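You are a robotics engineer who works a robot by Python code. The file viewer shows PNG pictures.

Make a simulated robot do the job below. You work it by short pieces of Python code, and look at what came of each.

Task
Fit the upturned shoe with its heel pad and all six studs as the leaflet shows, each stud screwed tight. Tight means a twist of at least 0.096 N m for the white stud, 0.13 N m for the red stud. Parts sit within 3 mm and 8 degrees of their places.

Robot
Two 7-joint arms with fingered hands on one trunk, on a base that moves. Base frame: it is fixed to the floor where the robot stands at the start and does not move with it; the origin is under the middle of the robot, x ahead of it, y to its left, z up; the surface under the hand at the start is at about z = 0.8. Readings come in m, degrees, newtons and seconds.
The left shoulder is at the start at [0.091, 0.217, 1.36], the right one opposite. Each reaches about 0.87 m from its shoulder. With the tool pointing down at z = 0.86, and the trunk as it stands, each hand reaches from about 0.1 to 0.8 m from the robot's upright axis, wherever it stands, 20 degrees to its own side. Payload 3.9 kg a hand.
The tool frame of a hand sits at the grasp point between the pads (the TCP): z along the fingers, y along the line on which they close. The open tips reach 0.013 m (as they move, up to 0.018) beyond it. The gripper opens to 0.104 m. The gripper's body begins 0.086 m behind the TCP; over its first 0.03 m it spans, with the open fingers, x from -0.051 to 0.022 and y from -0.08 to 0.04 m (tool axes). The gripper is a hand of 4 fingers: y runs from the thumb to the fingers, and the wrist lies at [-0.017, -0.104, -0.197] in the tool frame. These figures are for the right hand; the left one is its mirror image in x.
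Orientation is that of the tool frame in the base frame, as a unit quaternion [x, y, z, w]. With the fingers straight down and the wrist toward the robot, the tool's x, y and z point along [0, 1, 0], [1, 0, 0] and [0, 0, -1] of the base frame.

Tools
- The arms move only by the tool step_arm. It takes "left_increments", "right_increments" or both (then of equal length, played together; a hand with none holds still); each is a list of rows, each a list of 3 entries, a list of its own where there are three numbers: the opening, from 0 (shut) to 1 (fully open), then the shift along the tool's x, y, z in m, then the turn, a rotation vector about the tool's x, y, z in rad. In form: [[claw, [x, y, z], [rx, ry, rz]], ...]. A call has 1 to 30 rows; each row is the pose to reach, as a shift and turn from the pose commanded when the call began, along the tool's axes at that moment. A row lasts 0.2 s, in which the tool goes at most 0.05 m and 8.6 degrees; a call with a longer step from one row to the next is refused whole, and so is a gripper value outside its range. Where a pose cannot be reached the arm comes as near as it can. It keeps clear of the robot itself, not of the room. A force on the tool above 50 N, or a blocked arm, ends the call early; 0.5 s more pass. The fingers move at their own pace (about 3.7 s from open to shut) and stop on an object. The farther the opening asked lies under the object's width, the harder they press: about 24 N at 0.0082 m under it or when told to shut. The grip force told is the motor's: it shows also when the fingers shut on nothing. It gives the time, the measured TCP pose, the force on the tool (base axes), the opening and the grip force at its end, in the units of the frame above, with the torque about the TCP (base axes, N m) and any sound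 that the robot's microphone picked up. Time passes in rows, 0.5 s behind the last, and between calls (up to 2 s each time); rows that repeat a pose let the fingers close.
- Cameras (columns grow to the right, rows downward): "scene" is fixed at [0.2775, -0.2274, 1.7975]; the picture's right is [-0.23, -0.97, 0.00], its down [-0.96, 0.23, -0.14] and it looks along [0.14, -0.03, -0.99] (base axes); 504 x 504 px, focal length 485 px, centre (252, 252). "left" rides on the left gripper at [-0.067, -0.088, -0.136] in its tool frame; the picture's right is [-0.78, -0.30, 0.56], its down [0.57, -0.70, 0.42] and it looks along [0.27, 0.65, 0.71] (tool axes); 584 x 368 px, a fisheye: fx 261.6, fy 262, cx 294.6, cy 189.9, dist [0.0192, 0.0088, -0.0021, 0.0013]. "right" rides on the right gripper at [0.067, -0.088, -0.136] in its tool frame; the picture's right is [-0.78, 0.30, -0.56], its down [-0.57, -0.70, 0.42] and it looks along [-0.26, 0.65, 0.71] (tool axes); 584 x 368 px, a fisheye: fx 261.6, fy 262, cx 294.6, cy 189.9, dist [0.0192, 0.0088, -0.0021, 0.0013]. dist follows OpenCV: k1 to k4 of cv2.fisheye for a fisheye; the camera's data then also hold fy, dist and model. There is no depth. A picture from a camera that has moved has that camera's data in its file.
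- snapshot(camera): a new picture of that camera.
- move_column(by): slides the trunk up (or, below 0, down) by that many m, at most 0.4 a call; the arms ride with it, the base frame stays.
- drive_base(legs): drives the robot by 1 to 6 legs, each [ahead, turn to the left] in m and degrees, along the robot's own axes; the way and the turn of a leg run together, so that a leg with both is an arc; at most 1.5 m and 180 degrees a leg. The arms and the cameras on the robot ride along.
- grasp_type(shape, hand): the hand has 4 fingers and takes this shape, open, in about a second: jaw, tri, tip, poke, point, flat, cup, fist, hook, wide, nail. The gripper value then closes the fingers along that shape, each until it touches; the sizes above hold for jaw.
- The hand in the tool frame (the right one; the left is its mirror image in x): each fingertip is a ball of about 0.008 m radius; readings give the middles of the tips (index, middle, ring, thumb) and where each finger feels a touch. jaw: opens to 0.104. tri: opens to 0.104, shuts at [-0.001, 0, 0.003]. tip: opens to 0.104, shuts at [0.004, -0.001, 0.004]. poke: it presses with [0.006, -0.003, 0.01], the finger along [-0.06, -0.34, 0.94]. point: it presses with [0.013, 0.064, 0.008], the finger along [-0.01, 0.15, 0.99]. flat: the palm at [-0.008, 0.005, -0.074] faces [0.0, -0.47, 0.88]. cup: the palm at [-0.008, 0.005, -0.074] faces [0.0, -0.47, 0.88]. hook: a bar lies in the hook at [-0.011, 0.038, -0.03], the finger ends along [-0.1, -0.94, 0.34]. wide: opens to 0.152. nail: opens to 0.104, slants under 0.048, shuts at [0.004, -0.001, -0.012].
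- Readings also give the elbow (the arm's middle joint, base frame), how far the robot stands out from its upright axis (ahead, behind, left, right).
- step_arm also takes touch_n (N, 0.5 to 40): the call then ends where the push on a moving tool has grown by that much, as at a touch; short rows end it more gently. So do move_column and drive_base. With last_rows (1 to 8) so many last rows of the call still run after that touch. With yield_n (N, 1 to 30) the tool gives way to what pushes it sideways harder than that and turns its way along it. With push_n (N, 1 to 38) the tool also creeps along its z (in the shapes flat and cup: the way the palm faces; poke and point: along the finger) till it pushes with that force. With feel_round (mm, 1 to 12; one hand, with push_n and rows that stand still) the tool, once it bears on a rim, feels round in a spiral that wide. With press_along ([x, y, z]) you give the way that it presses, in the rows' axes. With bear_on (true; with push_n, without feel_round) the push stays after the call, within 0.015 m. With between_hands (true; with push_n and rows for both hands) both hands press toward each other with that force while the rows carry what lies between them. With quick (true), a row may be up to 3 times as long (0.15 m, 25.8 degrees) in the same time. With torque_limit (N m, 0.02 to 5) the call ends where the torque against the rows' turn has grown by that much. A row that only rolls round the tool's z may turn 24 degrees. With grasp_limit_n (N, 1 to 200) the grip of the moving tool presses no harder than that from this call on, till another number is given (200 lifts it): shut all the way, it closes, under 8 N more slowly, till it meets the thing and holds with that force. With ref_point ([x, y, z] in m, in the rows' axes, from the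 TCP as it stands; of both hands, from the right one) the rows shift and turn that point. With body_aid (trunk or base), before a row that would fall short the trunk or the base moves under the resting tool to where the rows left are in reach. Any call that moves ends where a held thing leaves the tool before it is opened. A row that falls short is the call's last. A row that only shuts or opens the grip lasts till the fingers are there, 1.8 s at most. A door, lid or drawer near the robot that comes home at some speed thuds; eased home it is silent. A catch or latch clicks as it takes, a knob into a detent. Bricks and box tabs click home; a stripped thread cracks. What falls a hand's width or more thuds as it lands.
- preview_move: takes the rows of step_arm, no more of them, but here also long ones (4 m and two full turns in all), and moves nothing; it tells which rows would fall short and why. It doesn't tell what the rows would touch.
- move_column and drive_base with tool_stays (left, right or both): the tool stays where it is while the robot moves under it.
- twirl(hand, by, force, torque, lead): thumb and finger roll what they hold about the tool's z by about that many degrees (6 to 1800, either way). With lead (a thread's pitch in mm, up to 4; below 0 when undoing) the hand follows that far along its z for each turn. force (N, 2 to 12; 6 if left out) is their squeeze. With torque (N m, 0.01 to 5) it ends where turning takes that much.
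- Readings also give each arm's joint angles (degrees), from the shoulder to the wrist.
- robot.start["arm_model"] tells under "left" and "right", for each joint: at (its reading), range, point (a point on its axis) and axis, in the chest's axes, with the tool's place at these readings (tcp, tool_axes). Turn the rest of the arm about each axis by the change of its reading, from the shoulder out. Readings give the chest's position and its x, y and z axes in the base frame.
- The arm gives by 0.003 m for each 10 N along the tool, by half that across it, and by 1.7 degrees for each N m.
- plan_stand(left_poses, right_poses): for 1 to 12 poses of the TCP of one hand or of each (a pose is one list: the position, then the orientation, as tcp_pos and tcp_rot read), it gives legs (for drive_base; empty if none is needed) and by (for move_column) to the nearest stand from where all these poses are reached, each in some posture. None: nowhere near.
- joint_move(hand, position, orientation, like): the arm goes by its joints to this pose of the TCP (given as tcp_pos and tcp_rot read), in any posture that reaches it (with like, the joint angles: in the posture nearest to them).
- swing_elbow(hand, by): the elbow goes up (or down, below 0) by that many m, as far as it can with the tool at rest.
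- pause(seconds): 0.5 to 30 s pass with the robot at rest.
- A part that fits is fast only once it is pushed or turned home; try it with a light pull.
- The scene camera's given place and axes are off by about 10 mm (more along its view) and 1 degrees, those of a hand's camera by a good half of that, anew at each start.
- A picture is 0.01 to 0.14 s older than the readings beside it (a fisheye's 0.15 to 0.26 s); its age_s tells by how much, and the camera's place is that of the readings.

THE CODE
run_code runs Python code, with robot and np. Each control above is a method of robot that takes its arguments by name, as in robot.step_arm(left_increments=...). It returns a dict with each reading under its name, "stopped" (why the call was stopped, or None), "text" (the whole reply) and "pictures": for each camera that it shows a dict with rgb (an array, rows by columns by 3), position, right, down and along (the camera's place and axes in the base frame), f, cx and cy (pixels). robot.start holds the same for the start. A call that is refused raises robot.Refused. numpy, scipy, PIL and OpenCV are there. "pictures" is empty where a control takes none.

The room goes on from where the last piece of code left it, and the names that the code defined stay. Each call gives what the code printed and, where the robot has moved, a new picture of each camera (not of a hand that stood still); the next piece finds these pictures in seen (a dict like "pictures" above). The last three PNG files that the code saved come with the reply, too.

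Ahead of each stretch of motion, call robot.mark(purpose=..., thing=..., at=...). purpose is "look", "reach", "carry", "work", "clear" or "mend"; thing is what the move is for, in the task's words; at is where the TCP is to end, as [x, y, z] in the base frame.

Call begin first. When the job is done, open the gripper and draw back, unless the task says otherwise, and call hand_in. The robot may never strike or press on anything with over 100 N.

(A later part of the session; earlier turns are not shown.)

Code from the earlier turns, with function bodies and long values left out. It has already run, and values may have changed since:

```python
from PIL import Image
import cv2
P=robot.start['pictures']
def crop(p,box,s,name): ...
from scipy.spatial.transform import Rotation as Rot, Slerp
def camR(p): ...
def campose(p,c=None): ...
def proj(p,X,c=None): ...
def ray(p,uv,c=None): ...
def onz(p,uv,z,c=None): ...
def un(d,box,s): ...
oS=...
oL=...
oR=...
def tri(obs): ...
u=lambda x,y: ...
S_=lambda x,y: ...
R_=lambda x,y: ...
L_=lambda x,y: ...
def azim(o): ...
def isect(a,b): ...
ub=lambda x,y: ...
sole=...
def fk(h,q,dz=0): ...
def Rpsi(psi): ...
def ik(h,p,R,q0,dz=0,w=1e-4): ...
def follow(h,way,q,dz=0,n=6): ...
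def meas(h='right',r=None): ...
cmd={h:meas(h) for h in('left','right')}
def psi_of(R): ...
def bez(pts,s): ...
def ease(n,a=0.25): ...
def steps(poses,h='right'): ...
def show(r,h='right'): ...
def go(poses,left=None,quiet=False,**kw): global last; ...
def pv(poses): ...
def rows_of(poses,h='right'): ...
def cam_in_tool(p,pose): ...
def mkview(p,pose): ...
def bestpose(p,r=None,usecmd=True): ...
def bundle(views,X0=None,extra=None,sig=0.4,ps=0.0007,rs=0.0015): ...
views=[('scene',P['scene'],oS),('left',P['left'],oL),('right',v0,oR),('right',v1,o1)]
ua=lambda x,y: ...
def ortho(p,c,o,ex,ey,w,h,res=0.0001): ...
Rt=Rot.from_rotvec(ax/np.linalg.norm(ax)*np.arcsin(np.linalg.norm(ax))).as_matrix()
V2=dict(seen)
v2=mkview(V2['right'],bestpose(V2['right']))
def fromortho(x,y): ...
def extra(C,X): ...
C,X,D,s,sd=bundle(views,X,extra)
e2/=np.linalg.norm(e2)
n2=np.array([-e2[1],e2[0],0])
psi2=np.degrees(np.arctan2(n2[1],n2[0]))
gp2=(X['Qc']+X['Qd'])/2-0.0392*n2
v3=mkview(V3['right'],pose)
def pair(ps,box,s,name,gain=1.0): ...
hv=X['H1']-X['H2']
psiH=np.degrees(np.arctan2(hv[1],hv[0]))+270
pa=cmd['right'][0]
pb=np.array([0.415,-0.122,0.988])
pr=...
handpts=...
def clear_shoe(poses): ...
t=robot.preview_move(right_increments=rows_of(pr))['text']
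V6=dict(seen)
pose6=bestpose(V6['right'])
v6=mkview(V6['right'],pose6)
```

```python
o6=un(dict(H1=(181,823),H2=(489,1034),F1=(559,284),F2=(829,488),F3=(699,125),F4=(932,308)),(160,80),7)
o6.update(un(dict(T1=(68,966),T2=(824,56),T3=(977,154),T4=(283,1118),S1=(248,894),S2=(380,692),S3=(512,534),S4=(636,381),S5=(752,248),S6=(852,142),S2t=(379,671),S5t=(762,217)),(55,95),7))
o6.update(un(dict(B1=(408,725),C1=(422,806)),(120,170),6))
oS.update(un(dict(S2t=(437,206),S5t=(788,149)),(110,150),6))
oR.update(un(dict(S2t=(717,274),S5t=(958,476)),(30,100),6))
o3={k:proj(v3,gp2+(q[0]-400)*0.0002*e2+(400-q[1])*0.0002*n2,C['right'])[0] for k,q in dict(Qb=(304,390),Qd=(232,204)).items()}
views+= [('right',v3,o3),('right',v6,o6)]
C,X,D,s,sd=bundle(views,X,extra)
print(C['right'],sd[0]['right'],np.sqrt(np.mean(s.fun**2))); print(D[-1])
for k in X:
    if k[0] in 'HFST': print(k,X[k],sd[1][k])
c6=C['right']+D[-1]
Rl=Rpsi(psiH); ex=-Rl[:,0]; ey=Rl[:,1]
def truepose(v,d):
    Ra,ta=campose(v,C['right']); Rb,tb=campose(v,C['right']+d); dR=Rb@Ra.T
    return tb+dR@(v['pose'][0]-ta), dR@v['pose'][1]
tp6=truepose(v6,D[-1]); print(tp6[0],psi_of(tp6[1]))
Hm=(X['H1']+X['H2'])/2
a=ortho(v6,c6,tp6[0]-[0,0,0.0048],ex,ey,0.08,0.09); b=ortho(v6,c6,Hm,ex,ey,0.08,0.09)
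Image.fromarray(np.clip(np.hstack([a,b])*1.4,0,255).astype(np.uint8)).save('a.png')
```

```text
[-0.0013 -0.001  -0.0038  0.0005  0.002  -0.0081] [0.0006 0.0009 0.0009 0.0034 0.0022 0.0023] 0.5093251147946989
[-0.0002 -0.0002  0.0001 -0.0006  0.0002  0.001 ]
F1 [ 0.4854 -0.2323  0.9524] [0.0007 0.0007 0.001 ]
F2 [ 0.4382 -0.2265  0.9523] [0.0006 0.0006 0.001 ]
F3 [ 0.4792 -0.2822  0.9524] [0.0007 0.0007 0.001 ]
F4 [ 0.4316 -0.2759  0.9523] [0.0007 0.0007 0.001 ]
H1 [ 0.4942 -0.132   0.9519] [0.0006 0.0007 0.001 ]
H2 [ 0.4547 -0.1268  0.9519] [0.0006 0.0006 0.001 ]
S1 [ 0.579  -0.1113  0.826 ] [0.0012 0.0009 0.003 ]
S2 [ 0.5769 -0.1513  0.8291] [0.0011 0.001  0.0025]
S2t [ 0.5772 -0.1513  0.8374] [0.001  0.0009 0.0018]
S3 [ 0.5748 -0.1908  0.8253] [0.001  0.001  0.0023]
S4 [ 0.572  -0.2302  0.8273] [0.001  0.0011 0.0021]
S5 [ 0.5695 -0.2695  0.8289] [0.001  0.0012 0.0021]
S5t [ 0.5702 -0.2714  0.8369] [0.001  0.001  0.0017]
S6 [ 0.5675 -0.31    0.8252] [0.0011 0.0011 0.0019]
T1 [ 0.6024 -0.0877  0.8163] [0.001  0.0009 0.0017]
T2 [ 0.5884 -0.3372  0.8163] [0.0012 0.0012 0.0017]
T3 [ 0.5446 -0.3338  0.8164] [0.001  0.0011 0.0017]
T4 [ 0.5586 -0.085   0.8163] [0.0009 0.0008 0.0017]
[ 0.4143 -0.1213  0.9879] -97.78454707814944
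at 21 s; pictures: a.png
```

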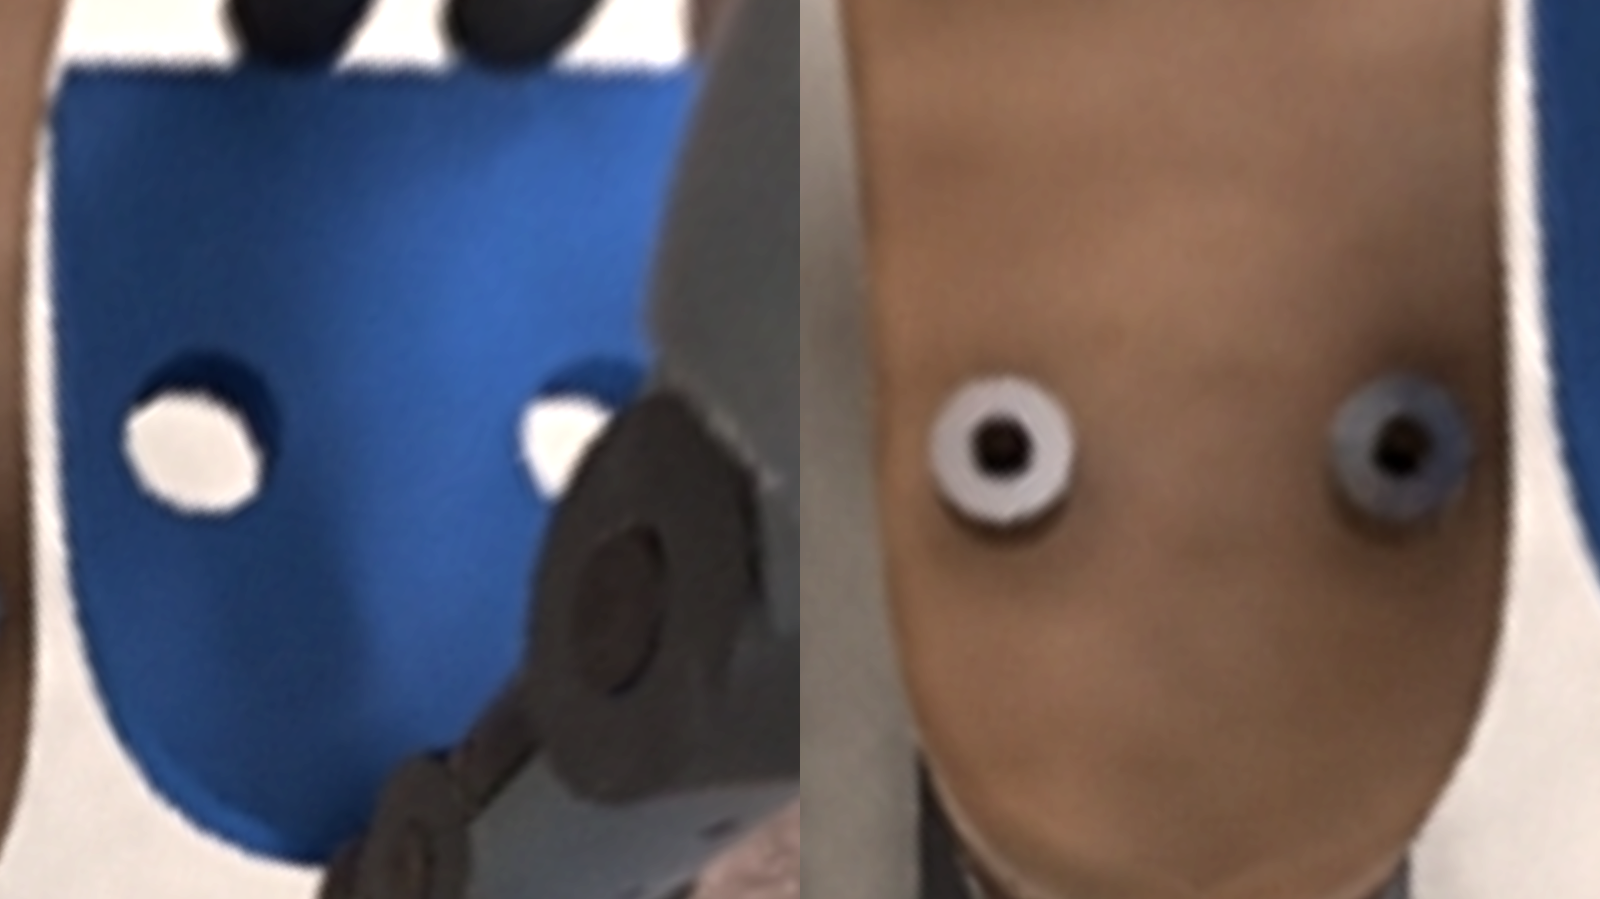

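```python
dl=Hm-(tp6[0]+0.00175*ey); pa=cmd['right'][0]; pb=pa+dl; pb[2]=0.964; print(pb)
Rp=Rpsi(psiH+0.35)@Rt
r=go([(0.62,bez([pa,pb+[0,0,0.02],pb],s),Rp) for s in ease(7)]+[(0.62,pb,Rp)])
def snap(usecmd=True):
    p=robot.snapshot(camera='right')['pictures']['right']; return mkview(p,bestpose(p,usecmd=usecmd))
v7=snap()
pair([v6,v7],(235,170,335,300),8,'a.png',1.4)
```

```text
[ 0.4754 -0.1284  0.964 ]
t: 22.7
right_tcp_pos: [0.4746, -0.1278, 0.9643]
right_tcp_rot: [0.998, -0.063, 0.004, 0.006]
right_wrist_force: [-0.2, 0.7, -0.4]
right_torque: [0.01, -0.01, 0.0]
right_finger_gap: 0.0745
right_gripper_force: 5.3
right_shape: tri
right_fingertips: [[0.0111, 0.0448, 0.0037], [-0.0115, 0.0447, 0.0044], [-0.0302, -0.0059, -0.0612], [0.0005, -0.0465, 0.0029]]
right_touch: [[0.0121, 0.0391, 0.0065], [-0.0111, 0.0386, 0.0071], -, [0.0006, -0.0389, 0.0059]]
right_joint angles: [82.8, 36.4, -101.1, 84.8, -99.8, 96.3, -16.0]
right_elbow: [0.3676, -0.2925, 1.3359]
right joints allow a turn about the tool's z of: [200.0, -220.0]
chest position: [0.0003, 0.0005, 1.3406]
pose cands [ 0.4746 -0.1278  0.9643] [ 0.4759 -0.127   0.9648] [ 0.4754 -0.1284  0.964 ]
at 23 s; pictures: scene, right, a.png
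```

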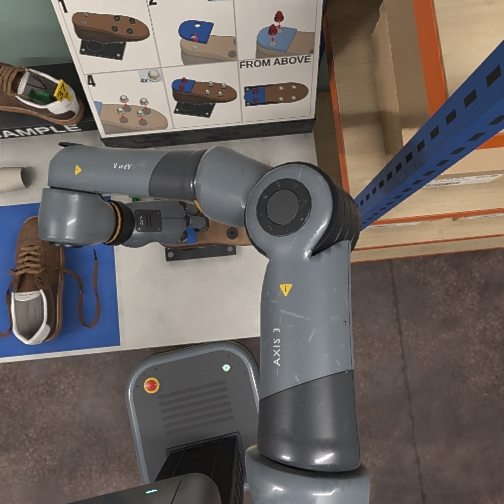

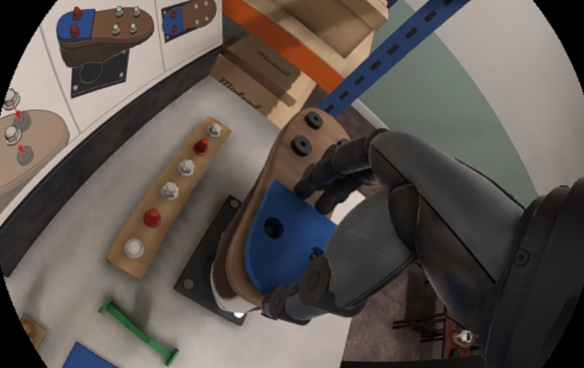

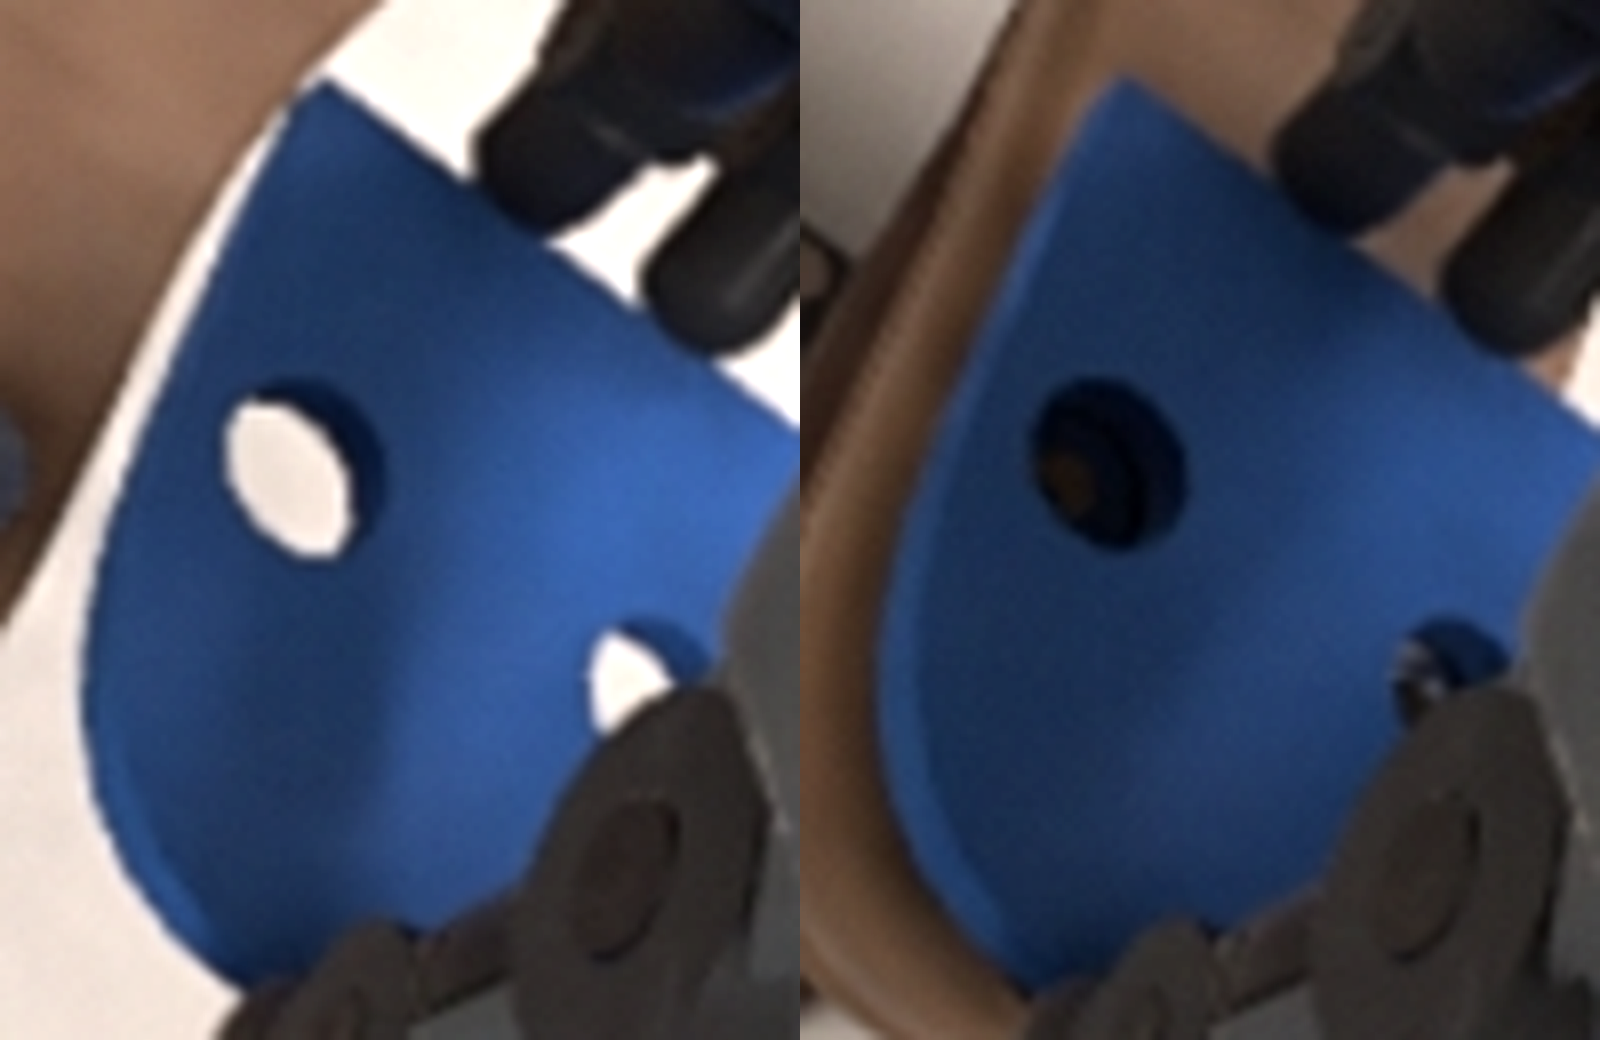

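```python
def gam(a,g=0.55): return (255*(np.clip(a,0,255)/255.)**g).astype(np.uint8)
a=gam(ortho(v7,C['right'],Hm,ex,ey,0.07,0.04,0.00005)*2.0); b=gam(ortho(v7,C['right'],np.r_[Hm[:2],v7['pose'][0][2]-0.0048],ex,ey,0.07,0.04,0.00005)*2.0)
for sx in (-1,1):
    cv2.circle(a,(700+sx*398,400),56,(255,0,0),1); cv2.circle(a,(700+sx*398,400),140,(255,0,0),1); cv2.circle(b,(700+sx*398,400),160,(255,255,0),1)
Image.fromarray(np.vstack([a[100:700],b[100:700]])).save('a.png')
pair([v7],(95,100,245,290),7,'b.png',1.3)
pair([v7],(265,95,365,175),10,'c.png',1.5)
```

```text
at 23 s; pictures: a.png, b.png, c.png
```

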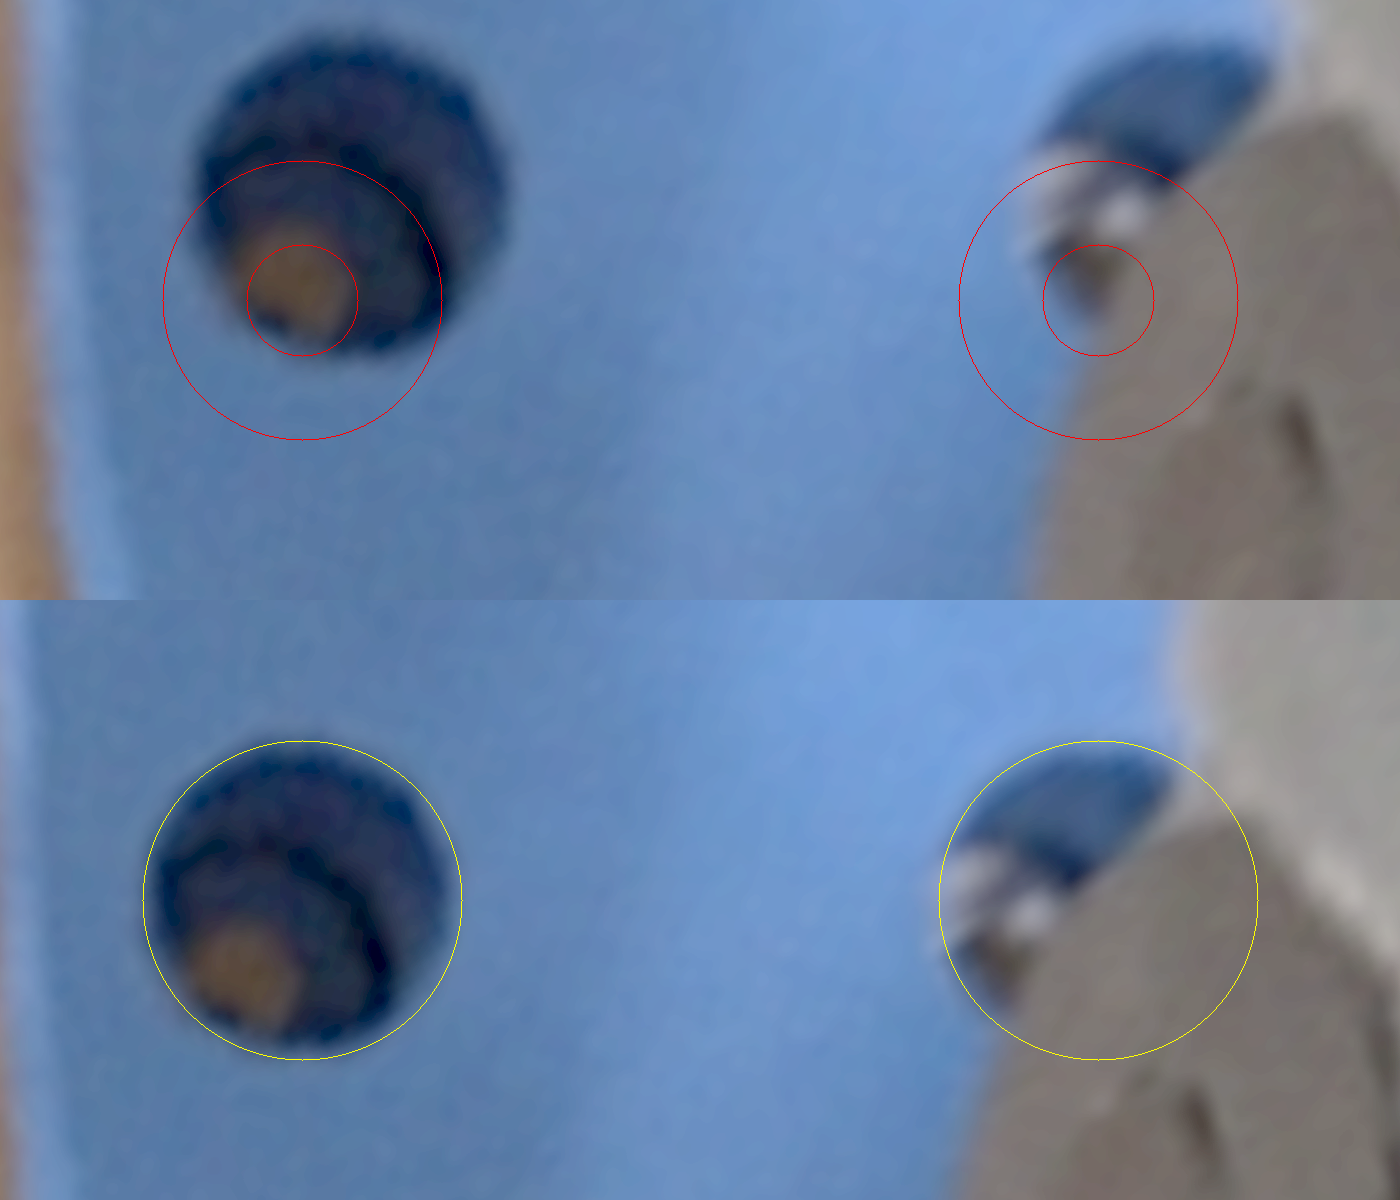

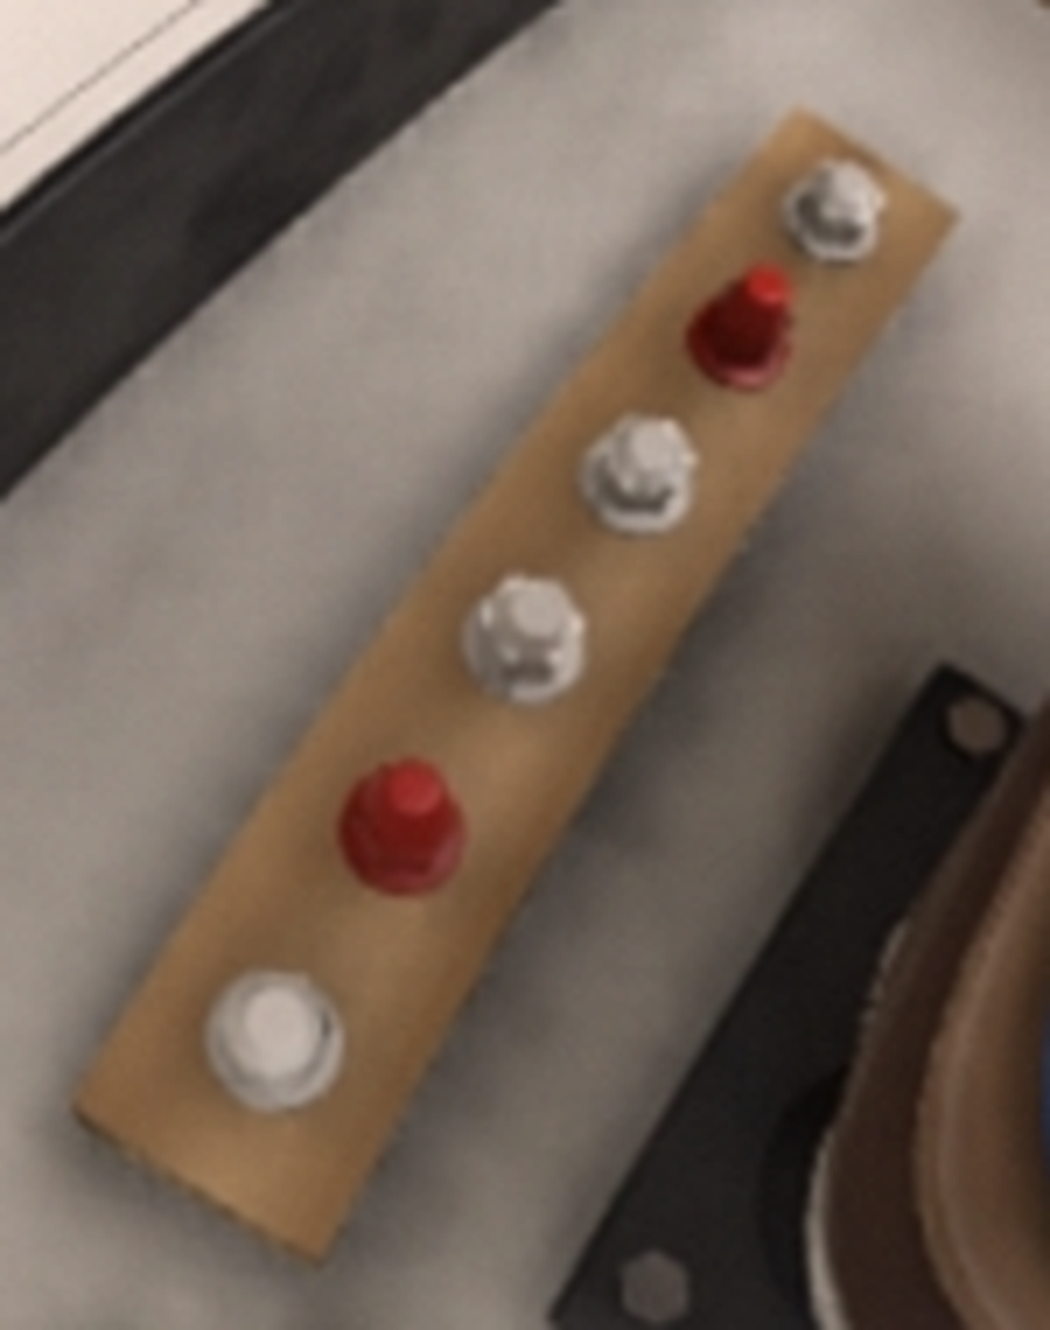

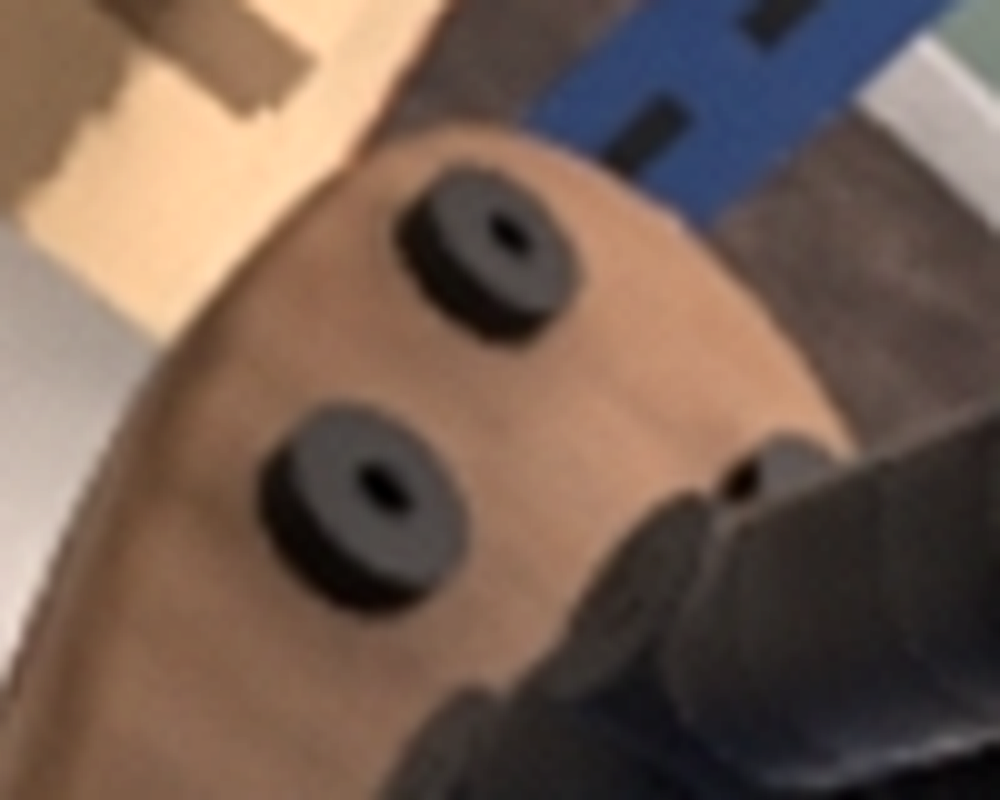

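```python
pb=cmd['right'][0]-0.0003*ex+0.0005*ey
r=go([(0.62,(pb[0],pb[1],z),Rp) for z in np.arange(0.963,0.9529,-0.001)],touch_n=3)
cmd['right']=(np.array([pb[0],pb[1],r['right_tcp_pos'][2]]),Rp)
v8=snap()
pair([v7,v8],(235,170,335,300),8,'a.png',1.6)
```

```text
t: 25.2
right_tcp_pos: [0.4757, -0.1278, 0.9581]
right_tcp_rot: [0.998, -0.062, 0.004, 0.006]
right_wrist_force: [0.1, -1.4, 1.5]
right_torque: [-0.04, 0.02, 0.01]
right_finger_gap: 0.0743
right_gripper_force: 6.9
right_shape: tri
right_fingertips: [[0.0109, 0.0443, 0.0044], [-0.0119, 0.0435, 0.0036], [-0.0299, -0.0053, -0.063], [-0.0004, -0.045, 0.0032]]
right_touch: [[0.011, 0.039, 0.0066], [-0.0113, 0.0387, 0.0066], -, [-0.0007, -0.0396, 0.0058]]
right_joint angles: [82.3, 35.8, -101.4, 84.0, -100.2, 95.8, -16.1]
right_elbow: [0.3666, -0.2955, 1.3341]
right joints allow a turn about the tool's z of: [200.0, -220.0]
chest position: [-0.0005, -0.0002, 1.3395]
stopped in row 10 (right hand): the force on the tool changed by as much as was asked; the commanded pose now lies on the row's line, as far along as the tool got
pose cands [ 0.4757 -0.1278  0.9581] [ 0.4749 -0.1279  0.9584] [ 0.4756 -0.1289  0.9581]
at 25 s; pictures: scene, right, a.png
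```

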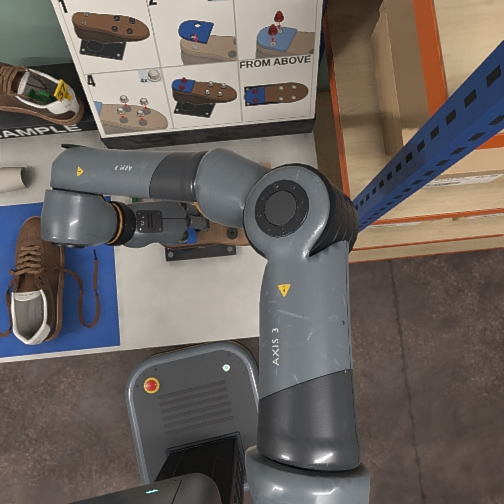

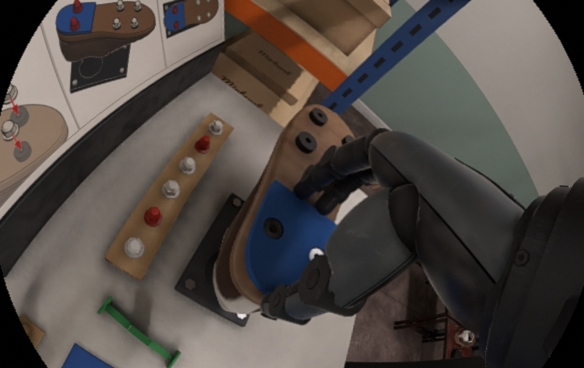

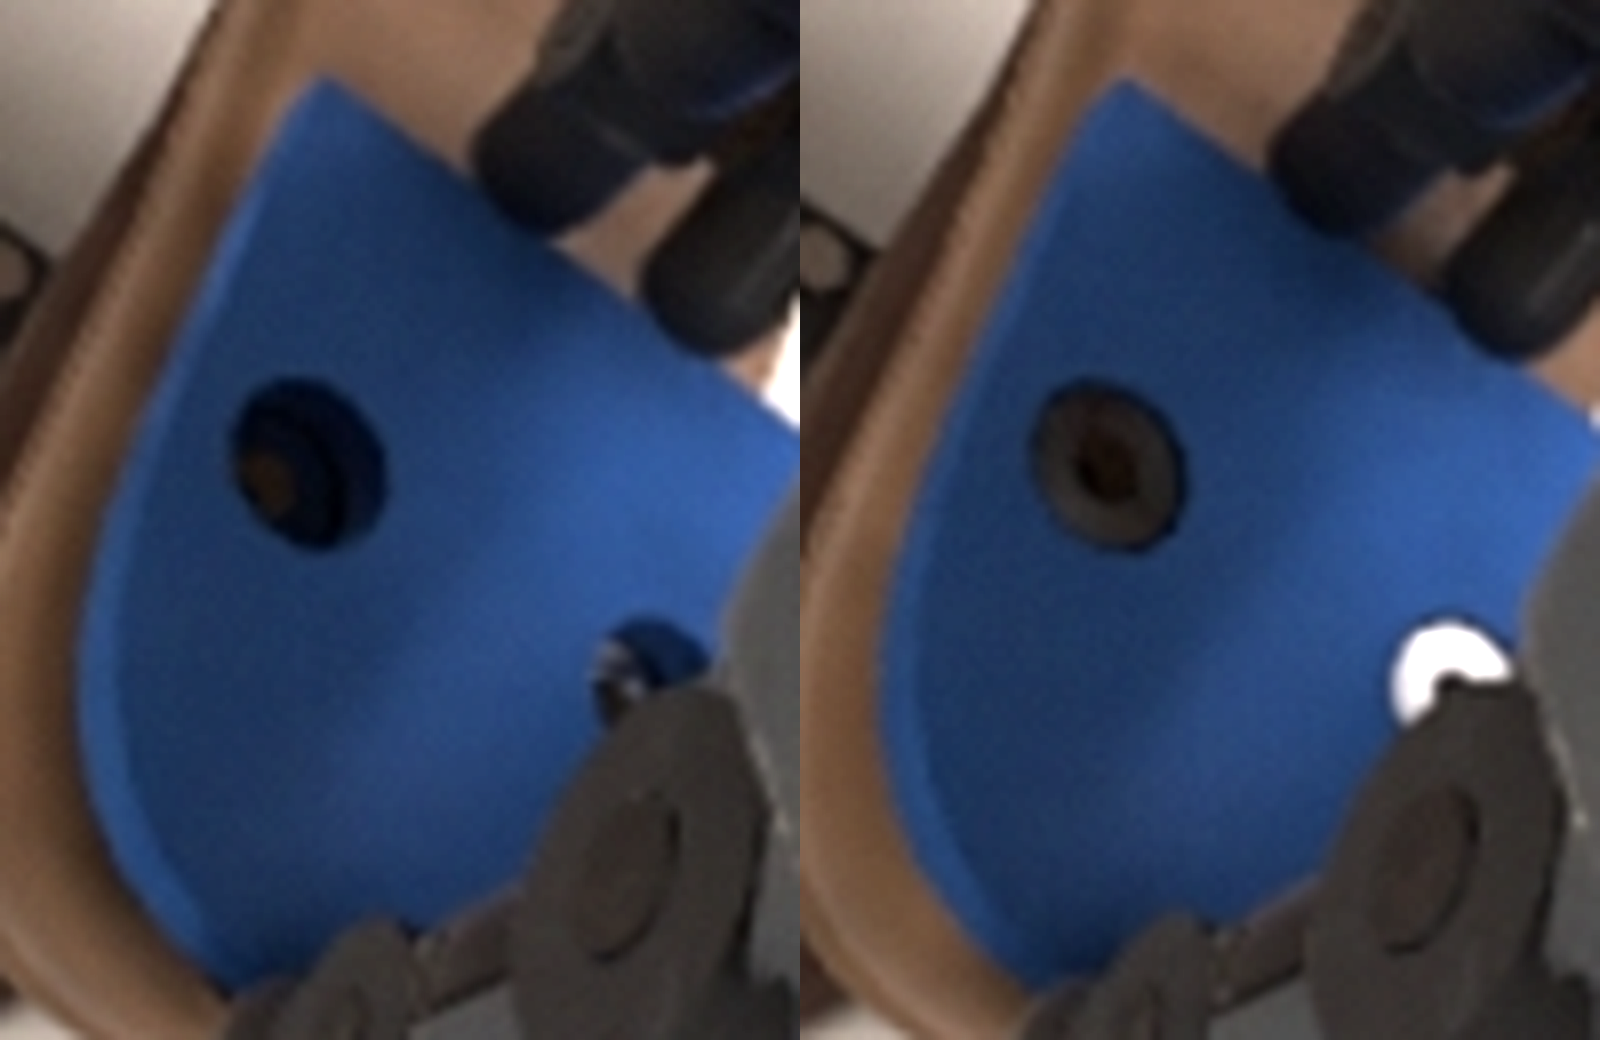

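```python
o7=un(dict(T1=(72,1103),T2=(798,104),T3=(961,212),T4=(322,1260),S2t=(415,785),S5t=(768,285),S1t=(272,1018),S3t=(535,613),S4t=(648,445),S6t=(846,183),S1f=(274,1040),S2f=(402,832),S3f=(524,643),S4f=(637,480),S5f=(738,340),S6f=(832,218)),(95,100),7)
o7.update(un(dict(F1=(379,489),F3=(503,237)),(265,95),10))
o6.update(un(dict(S1t=(242,882),S3t=(513,516),S4t=(638,363),S6t=(859,129),S1f=(251,911),S2f=(382,720),S3f=(511,550),S4f=(631,402),S5f=(743,273),S6f=(845,157)),(55,95),7))
oS.update(un(dict(S1f=(327,238),S2f=(443,219),S3f=(557,199),S4f=(671,181),S5f=(786,163),S6f=(900,145)),(110,150),6))
for o in (oS,oL,oR,o6):
    for i in range(1,7): o.pop('S%d'%i,None)
o8=un(dict(H1=(305,467)),(235,170),8)
views+=[('right',v7,o7),('right',v8,o8)]
def extra(C,X):
    r=[]
    for grp in (['Pa','Pb','Pc','Pd','Qb','Qc','Qd'],['F1','F2','F3','F4'],['H1','H2'],['T1','T2','T3','T4'],['M1','M2'],['B1','B2'],['S%df'%i for i in range(1,7)],['S2t','S5t'],['S1t','S3t','S4t','S6t']):
        z=np.array([X[k][2] for k in grp]); r+=list((z-z.mean())/0.0002)
    for i in range(1,7): r+=list((X['S%df'%i]-X['S%dt'%i])[:2]/0.0002)
    r.append((X['Qb'][2]-0.807)/0.001); r.append((X['H1'][2]-0.9527)/0.001)
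    return np.array(r)
C,X,D,s,sd=bundle(views,X,extra)
print(C['right'],sd[0]['right'],np.sqrt(np.mean(s.fun**2))); print(D[-3:])
for k in X:
    if k[0] in 'HFST': print(k,X[k],sd[1][k])
rows=[]
for v,d in ((v6,D[-3]),(v7,D[-2]),(v8,D[-1])):
    rows.append(np.hstack([ortho(v,C['right']+d,X['S%df'%i],np.array([-1.,0,0]),np.array([0,-1.,0]),0.032,0.04,0.000125) for i in range(1,7)]))
Image.fromarray(np.clip(np.vstack(rows)*1.4,0,255).astype(np.uint8)).save('a.png')
```

```text
[-0.001  -0.0013 -0.0041 -0.0008  0.0018 -0.0072] [0.0006 0.0008 0.0009 0.0032 0.0021 0.0023] 0.49606635062680676
[[-0.0004 -0.0006  0.0005 -0.0007  0.0003  0.0019]
 [ 0.0007  0.0003 -0.0006  0.0005 -0.     -0.001 ]
 [-0.0002  0.0002 -0.     -0.0001 -0.0001  0.    ]]
F1 [ 0.4854 -0.2328  0.9524] [0.0005 0.0006 0.0008]
F2 [ 0.4382 -0.2269  0.9524] [0.0005 0.0006 0.0008]
F3 [ 0.4791 -0.2826  0.9524] [0.0006 0.0006 0.0008]
F4 [ 0.4316 -0.2762  0.9524] [0.0006 0.0006 0.0008]
H1 [ 0.4944 -0.1325  0.9522] [0.0005 0.0005 0.0007]
H2 [ 0.4549 -0.1272  0.9522] [0.0005 0.0005 0.0007]
S1f [ 0.5799 -0.1118  0.8189] [0.0007 0.0007 0.0013]
S1t [ 0.58   -0.1118  0.8307] [0.0007 0.0007 0.0013]
S2f [ 0.5774 -0.1518  0.8189] [0.0007 0.0007 0.0013]
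S2t [ 0.5774 -0.1519  0.8374] [0.0007 0.0007 0.0012]
S3f [ 0.5751 -0.1917  0.819 ] [0.0007 0.0008 0.0013]
S3t [ 0.5751 -0.1917  0.8307] [0.0007 0.0008 0.0013]
S4f [ 0.5729 -0.2316  0.819 ] [0.0007 0.0008 0.0013]
S4t [ 0.5729 -0.2317  0.8307] [0.0007 0.0008 0.0013]
S5f [ 0.5701 -0.2715  0.8189] [0.0007 0.0009 0.0013]
S5t [ 0.57   -0.2716  0.8374] [0.0007 0.0009 0.0012]
S6f [ 0.5679 -0.3112  0.819 ] [0.0008 0.001  0.0013]
S6t [ 0.5679 -0.3112  0.8307] [0.0008 0.001  0.0013]
T1 [ 0.6029 -0.0885  0.8164] [0.0008 0.0007 0.0014]
T2 [ 0.588  -0.3378  0.8164] [0.0009 0.001  0.0014]
T3 [ 0.5444 -0.3345  0.8165] [0.0009 0.001  0.0014]
T4 [ 0.5591 -0.0856  0.8164] [0.0007 0.0007 0.0014]
at 25 s; pictures: a.png
```

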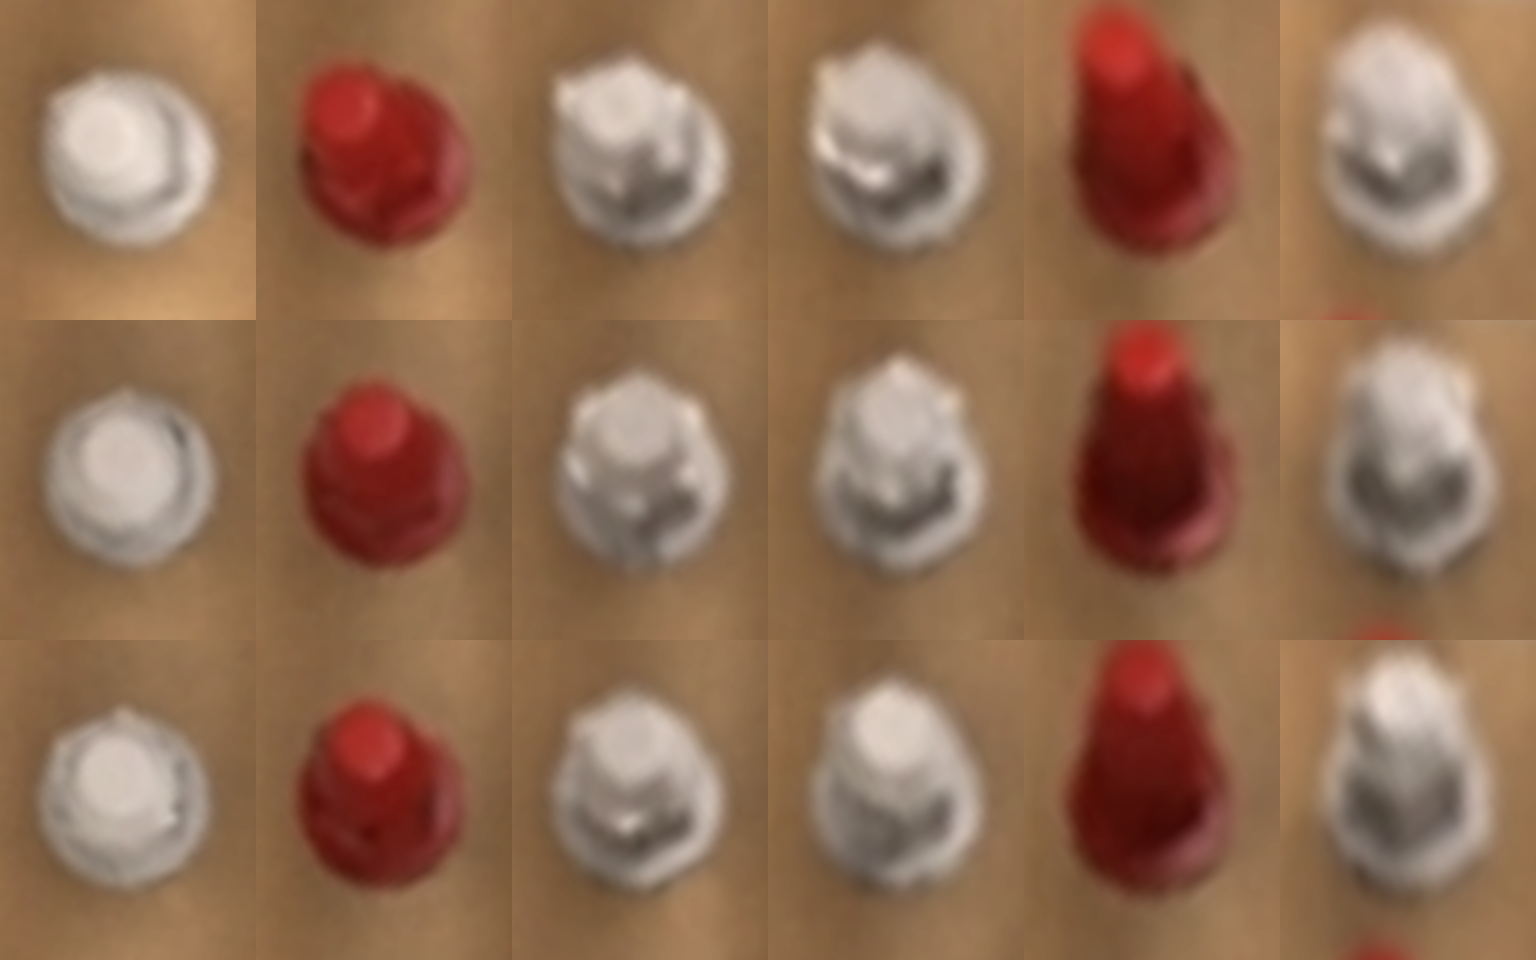

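```python
po=v2['pose']; Rl2=Rpsi(63)
im=ortho(V2['scene'],C['scene']+D[0],po[0]+[0,0,0.11]-0.04*Rl2[:,1],-Rl2[:,0],Rl2[:,1],0.26,0.28,0.00025).copy()
for x in np.arange(-0.12,0.121,0.02):
    u_=int(520-x/0.00025); cv2.line(im,(u_,0),(u_,1120),(255,255,0) if abs(x)>1e-6 else (255,0,0),1); cv2.putText(im,'%.0f'%(x*1000),(u_+2,15),0,0.5,(255,0,0),1)
for y in np.arange(-0.16,0.101,0.02):
    v_=int(560-(y+0.04)/0.00025); cv2.line(im,(0,v_),(1040,v_),(255,255,0) if abs(y)>1e-6 else (255,0,0),1); cv2.putText(im,'%.0f'%(y*1000),(2,v_-2),0,0.5,(255,0,0),1)
Image.fromarray(im).save('a.png')
sole=np.array([onz(P['scene'],ub(*q),0.947,C['scene']+D[0]) for q in [(245,460),(270,385),(340,355),(480,335),(600,310),(700,282),(850,264),(980,285),(1060,340),(1086,410),(1050,485),(950,550),(800,575),(700,560),(600,547),(480,562),(380,580),(300,565),(260,520)]]); print(sole[:9,:2])
def az2(v,uv,c):
    t,d=ray(v,uv,c); return t[:2],d[:2]/np.linalg.norm(d[:2])
for v,uv in [(v7,(265+52.5,95+12.5)),(v7,(265+66,95+0)),(v7,(265+70.5,95+22.5)),(v7,(265+95,95+0)),(v6,(160+840/7,80+108/7)),(v6,(160+950/7,80+195/7))]:
    t,d=az2(v,uv,C['right']); print([ (t+d*(y-t[1])/d[1]).round(3) for y in(-.44,-.48)])
```

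```text
[[ 0.4822 -0.0891]
 [ 0.5026 -0.1008]
 [ 0.5068 -0.1228]
 [ 0.5034 -0.1645]
 [ 0.5028 -0.2009]
 [ 0.5045 -0.2317]
 [ 0.4998 -0.2765]
 [ 0.4849 -0.3128]
 [ 0.4633 -0.3321]]
[array([ 0.44, -0.44]), array([ 0.428, -0.48 ])]
[array([ 0.439, -0.44 ]), array([ 0.427, -0.48 ])]
[array([ 0.403, -0.44 ]), array([ 0.387, -0.48 ])]
[array([ 0.403, -0.44 ]), array([ 0.388, -0.48 ])]
[array([ 0.441, -0.44 ]), array([ 0.436, -0.48 ])]
[array([ 0.404, -0.44 ]), array([ 0.395, -0.48 ])]
at 25 s; pictures: a.png
```

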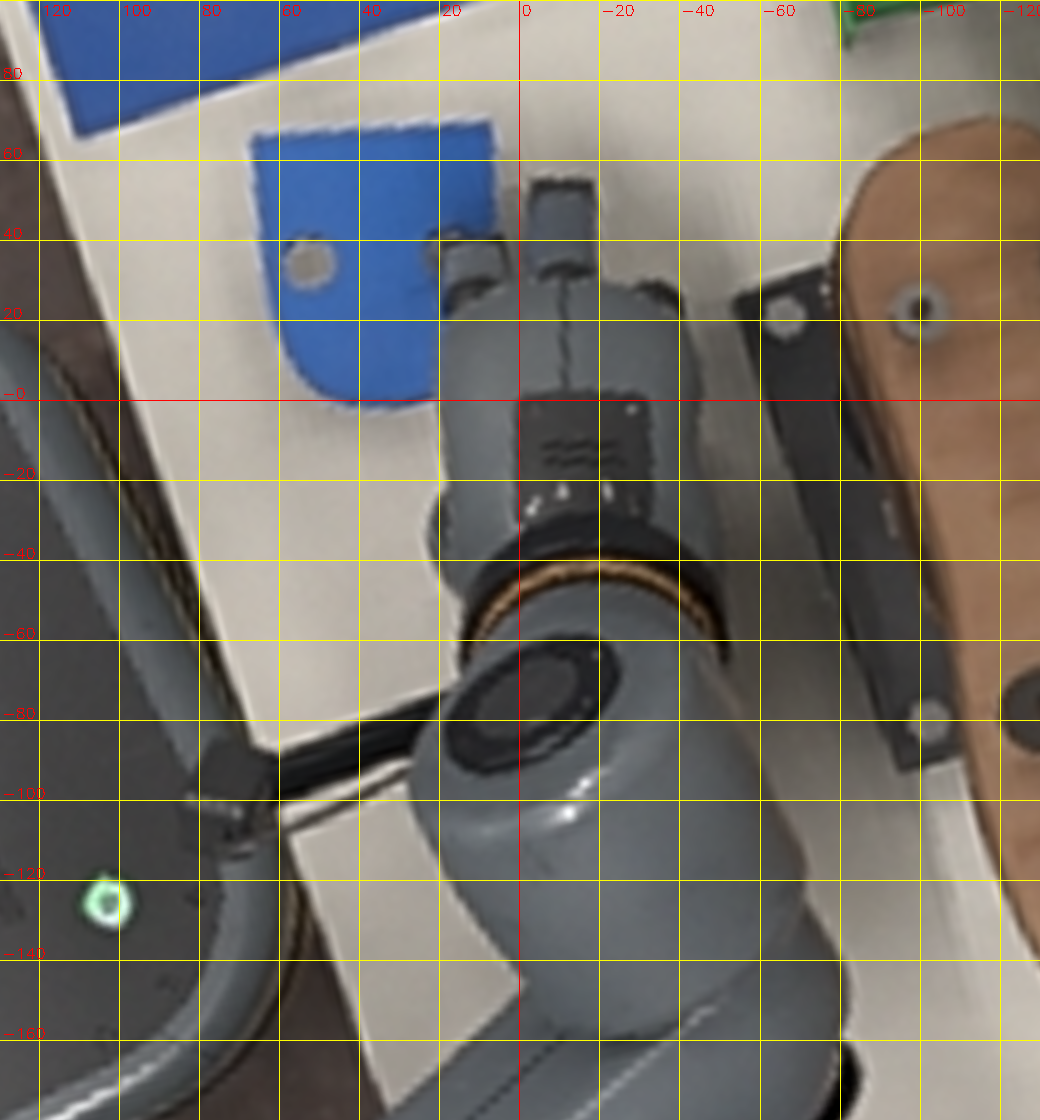

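```python
pa=cmd['right'][0]
robot.mark(purpose='clear',thing='heel pad',at=[0.50,-0.133,0.985])
pb=np.array([0.50,-0.133,0.985])
r=go([(0.80,pa,Rp)]+[(0.82+0.15*s,bez([pa,pa+[0,0,0.026],pb],s),Slerp([0,1],Rot.from_matrix([Rp,Rpsi(266)]))(s).as_matrix()) for s in ease(5)],quiet=True); print(r['stopped'])
PS=272; off=np.array([0.004,-0.0005,0])
tgt=X['S2f']-Rpsi(PS)@off
robot.mark(purpose='reach',thing='red stud',at=[float(tgt[0]),float(tgt[1]),0.8296])
r=robot.grasp_type(shape='tip',hand='right'); last=r; print(r['right_fingertips'])
v9=snap()
pa=cmd['right'][0]; pb=np.array([tgt[0],tgt[1],0.856])
pr=[(max(0.19,1-0.9*s),bez([pa,(tgt[0]+0.005,tgt[1],0.995),(tgt[0]+0.004,tgt[1],0.96),pb],s),Rpsi(266+(PS-266)*s)) for s in ease(15)]
handpts=np.array([[0.0,-.06,.012],[0.0,.06,.012],[-.045,.03,-.045],[-.045,-.02,-.04],[-.048,-.03,-.09],[-.052,-.07,-.125],[-.03,-.095,-.115],[.085,-.105,-.12]])
print(clear_shoe(pr).round(3),steps(pr))
t=robot.preview_move(right_increments=rows_of(pr+[(0.19,(tgt[0],tgt[1],0.8296),Rpsi(PS))]))['text']; print(t)
if t.startswith('every') and clear_shoe(pr).min()>0.01:
    r=go(pr); v10=snap()
    pair([v9,v10],(230,160,350,310),6.5,'a.png',1.4)
```

```text
None
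[[0.0118, 0.0587, 0.0029], [-0.0107, -0.0023, -0.0445], [-0.0302, -0.0069, -0.0541], [-0.0005, -0.0608, 0.0009]]
pose cands [ 0.4994 -0.1327  0.9847] [ 0.4996 -0.133   0.9848] [ 0.5   -0.133  0.985]
[0.02  0.021 0.027 0.037 0.046 0.054 0.057 0.048 0.038 0.027 0.023 0.023 0.02  0.018 0.018] (np.float64(0.020758751938878363), np.float64(0.5333333333333795))
every row is in reach
right fingertips at the last pose, as now bent (base frame): [[0.587, -0.209, 0.826], [0.562, -0.149, 0.873], [0.542, -0.146, 0.883], [0.571, -0.092, 0.828]]
t: 32.6
right_tcp_pos: [0.5733, -0.1528, 0.8554]
right_tcp_rot: [1.0, 0.017, 0.002, 0.003]
right_wrist_force: [-0.1, 0.1, -0.2]
right_torque: [0.0, -0.02, -0.02]
right_finger_gap: 0.0198
right_gripper_force: 0.1
right_shape: tip
right_fingertips: [[0.0079, 0.0147, 0.004], [-0.0105, -0.0029, -0.0454], [-0.0302, -0.0069, -0.0541], [0.0006, -0.0166, 0.0018]]
right_joint angles: [73.1, 21.8, -104.2, 49.3, -107.8, 81.9, -40.4]
right_elbow: [0.3649, -0.2432, 1.2642]
right joints allow a turn about the tool's z of: [40.0, -200.0]
chest position: [-0.0002, -0.0001, 1.3396]
pose cands [ 0.5733 -0.1528  0.8554] [ 0.5728 -0.1503  0.8553] [ 0.5734 -0.1524  0.856 ]
at 33 s; pictures: scene, right, a.png
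```

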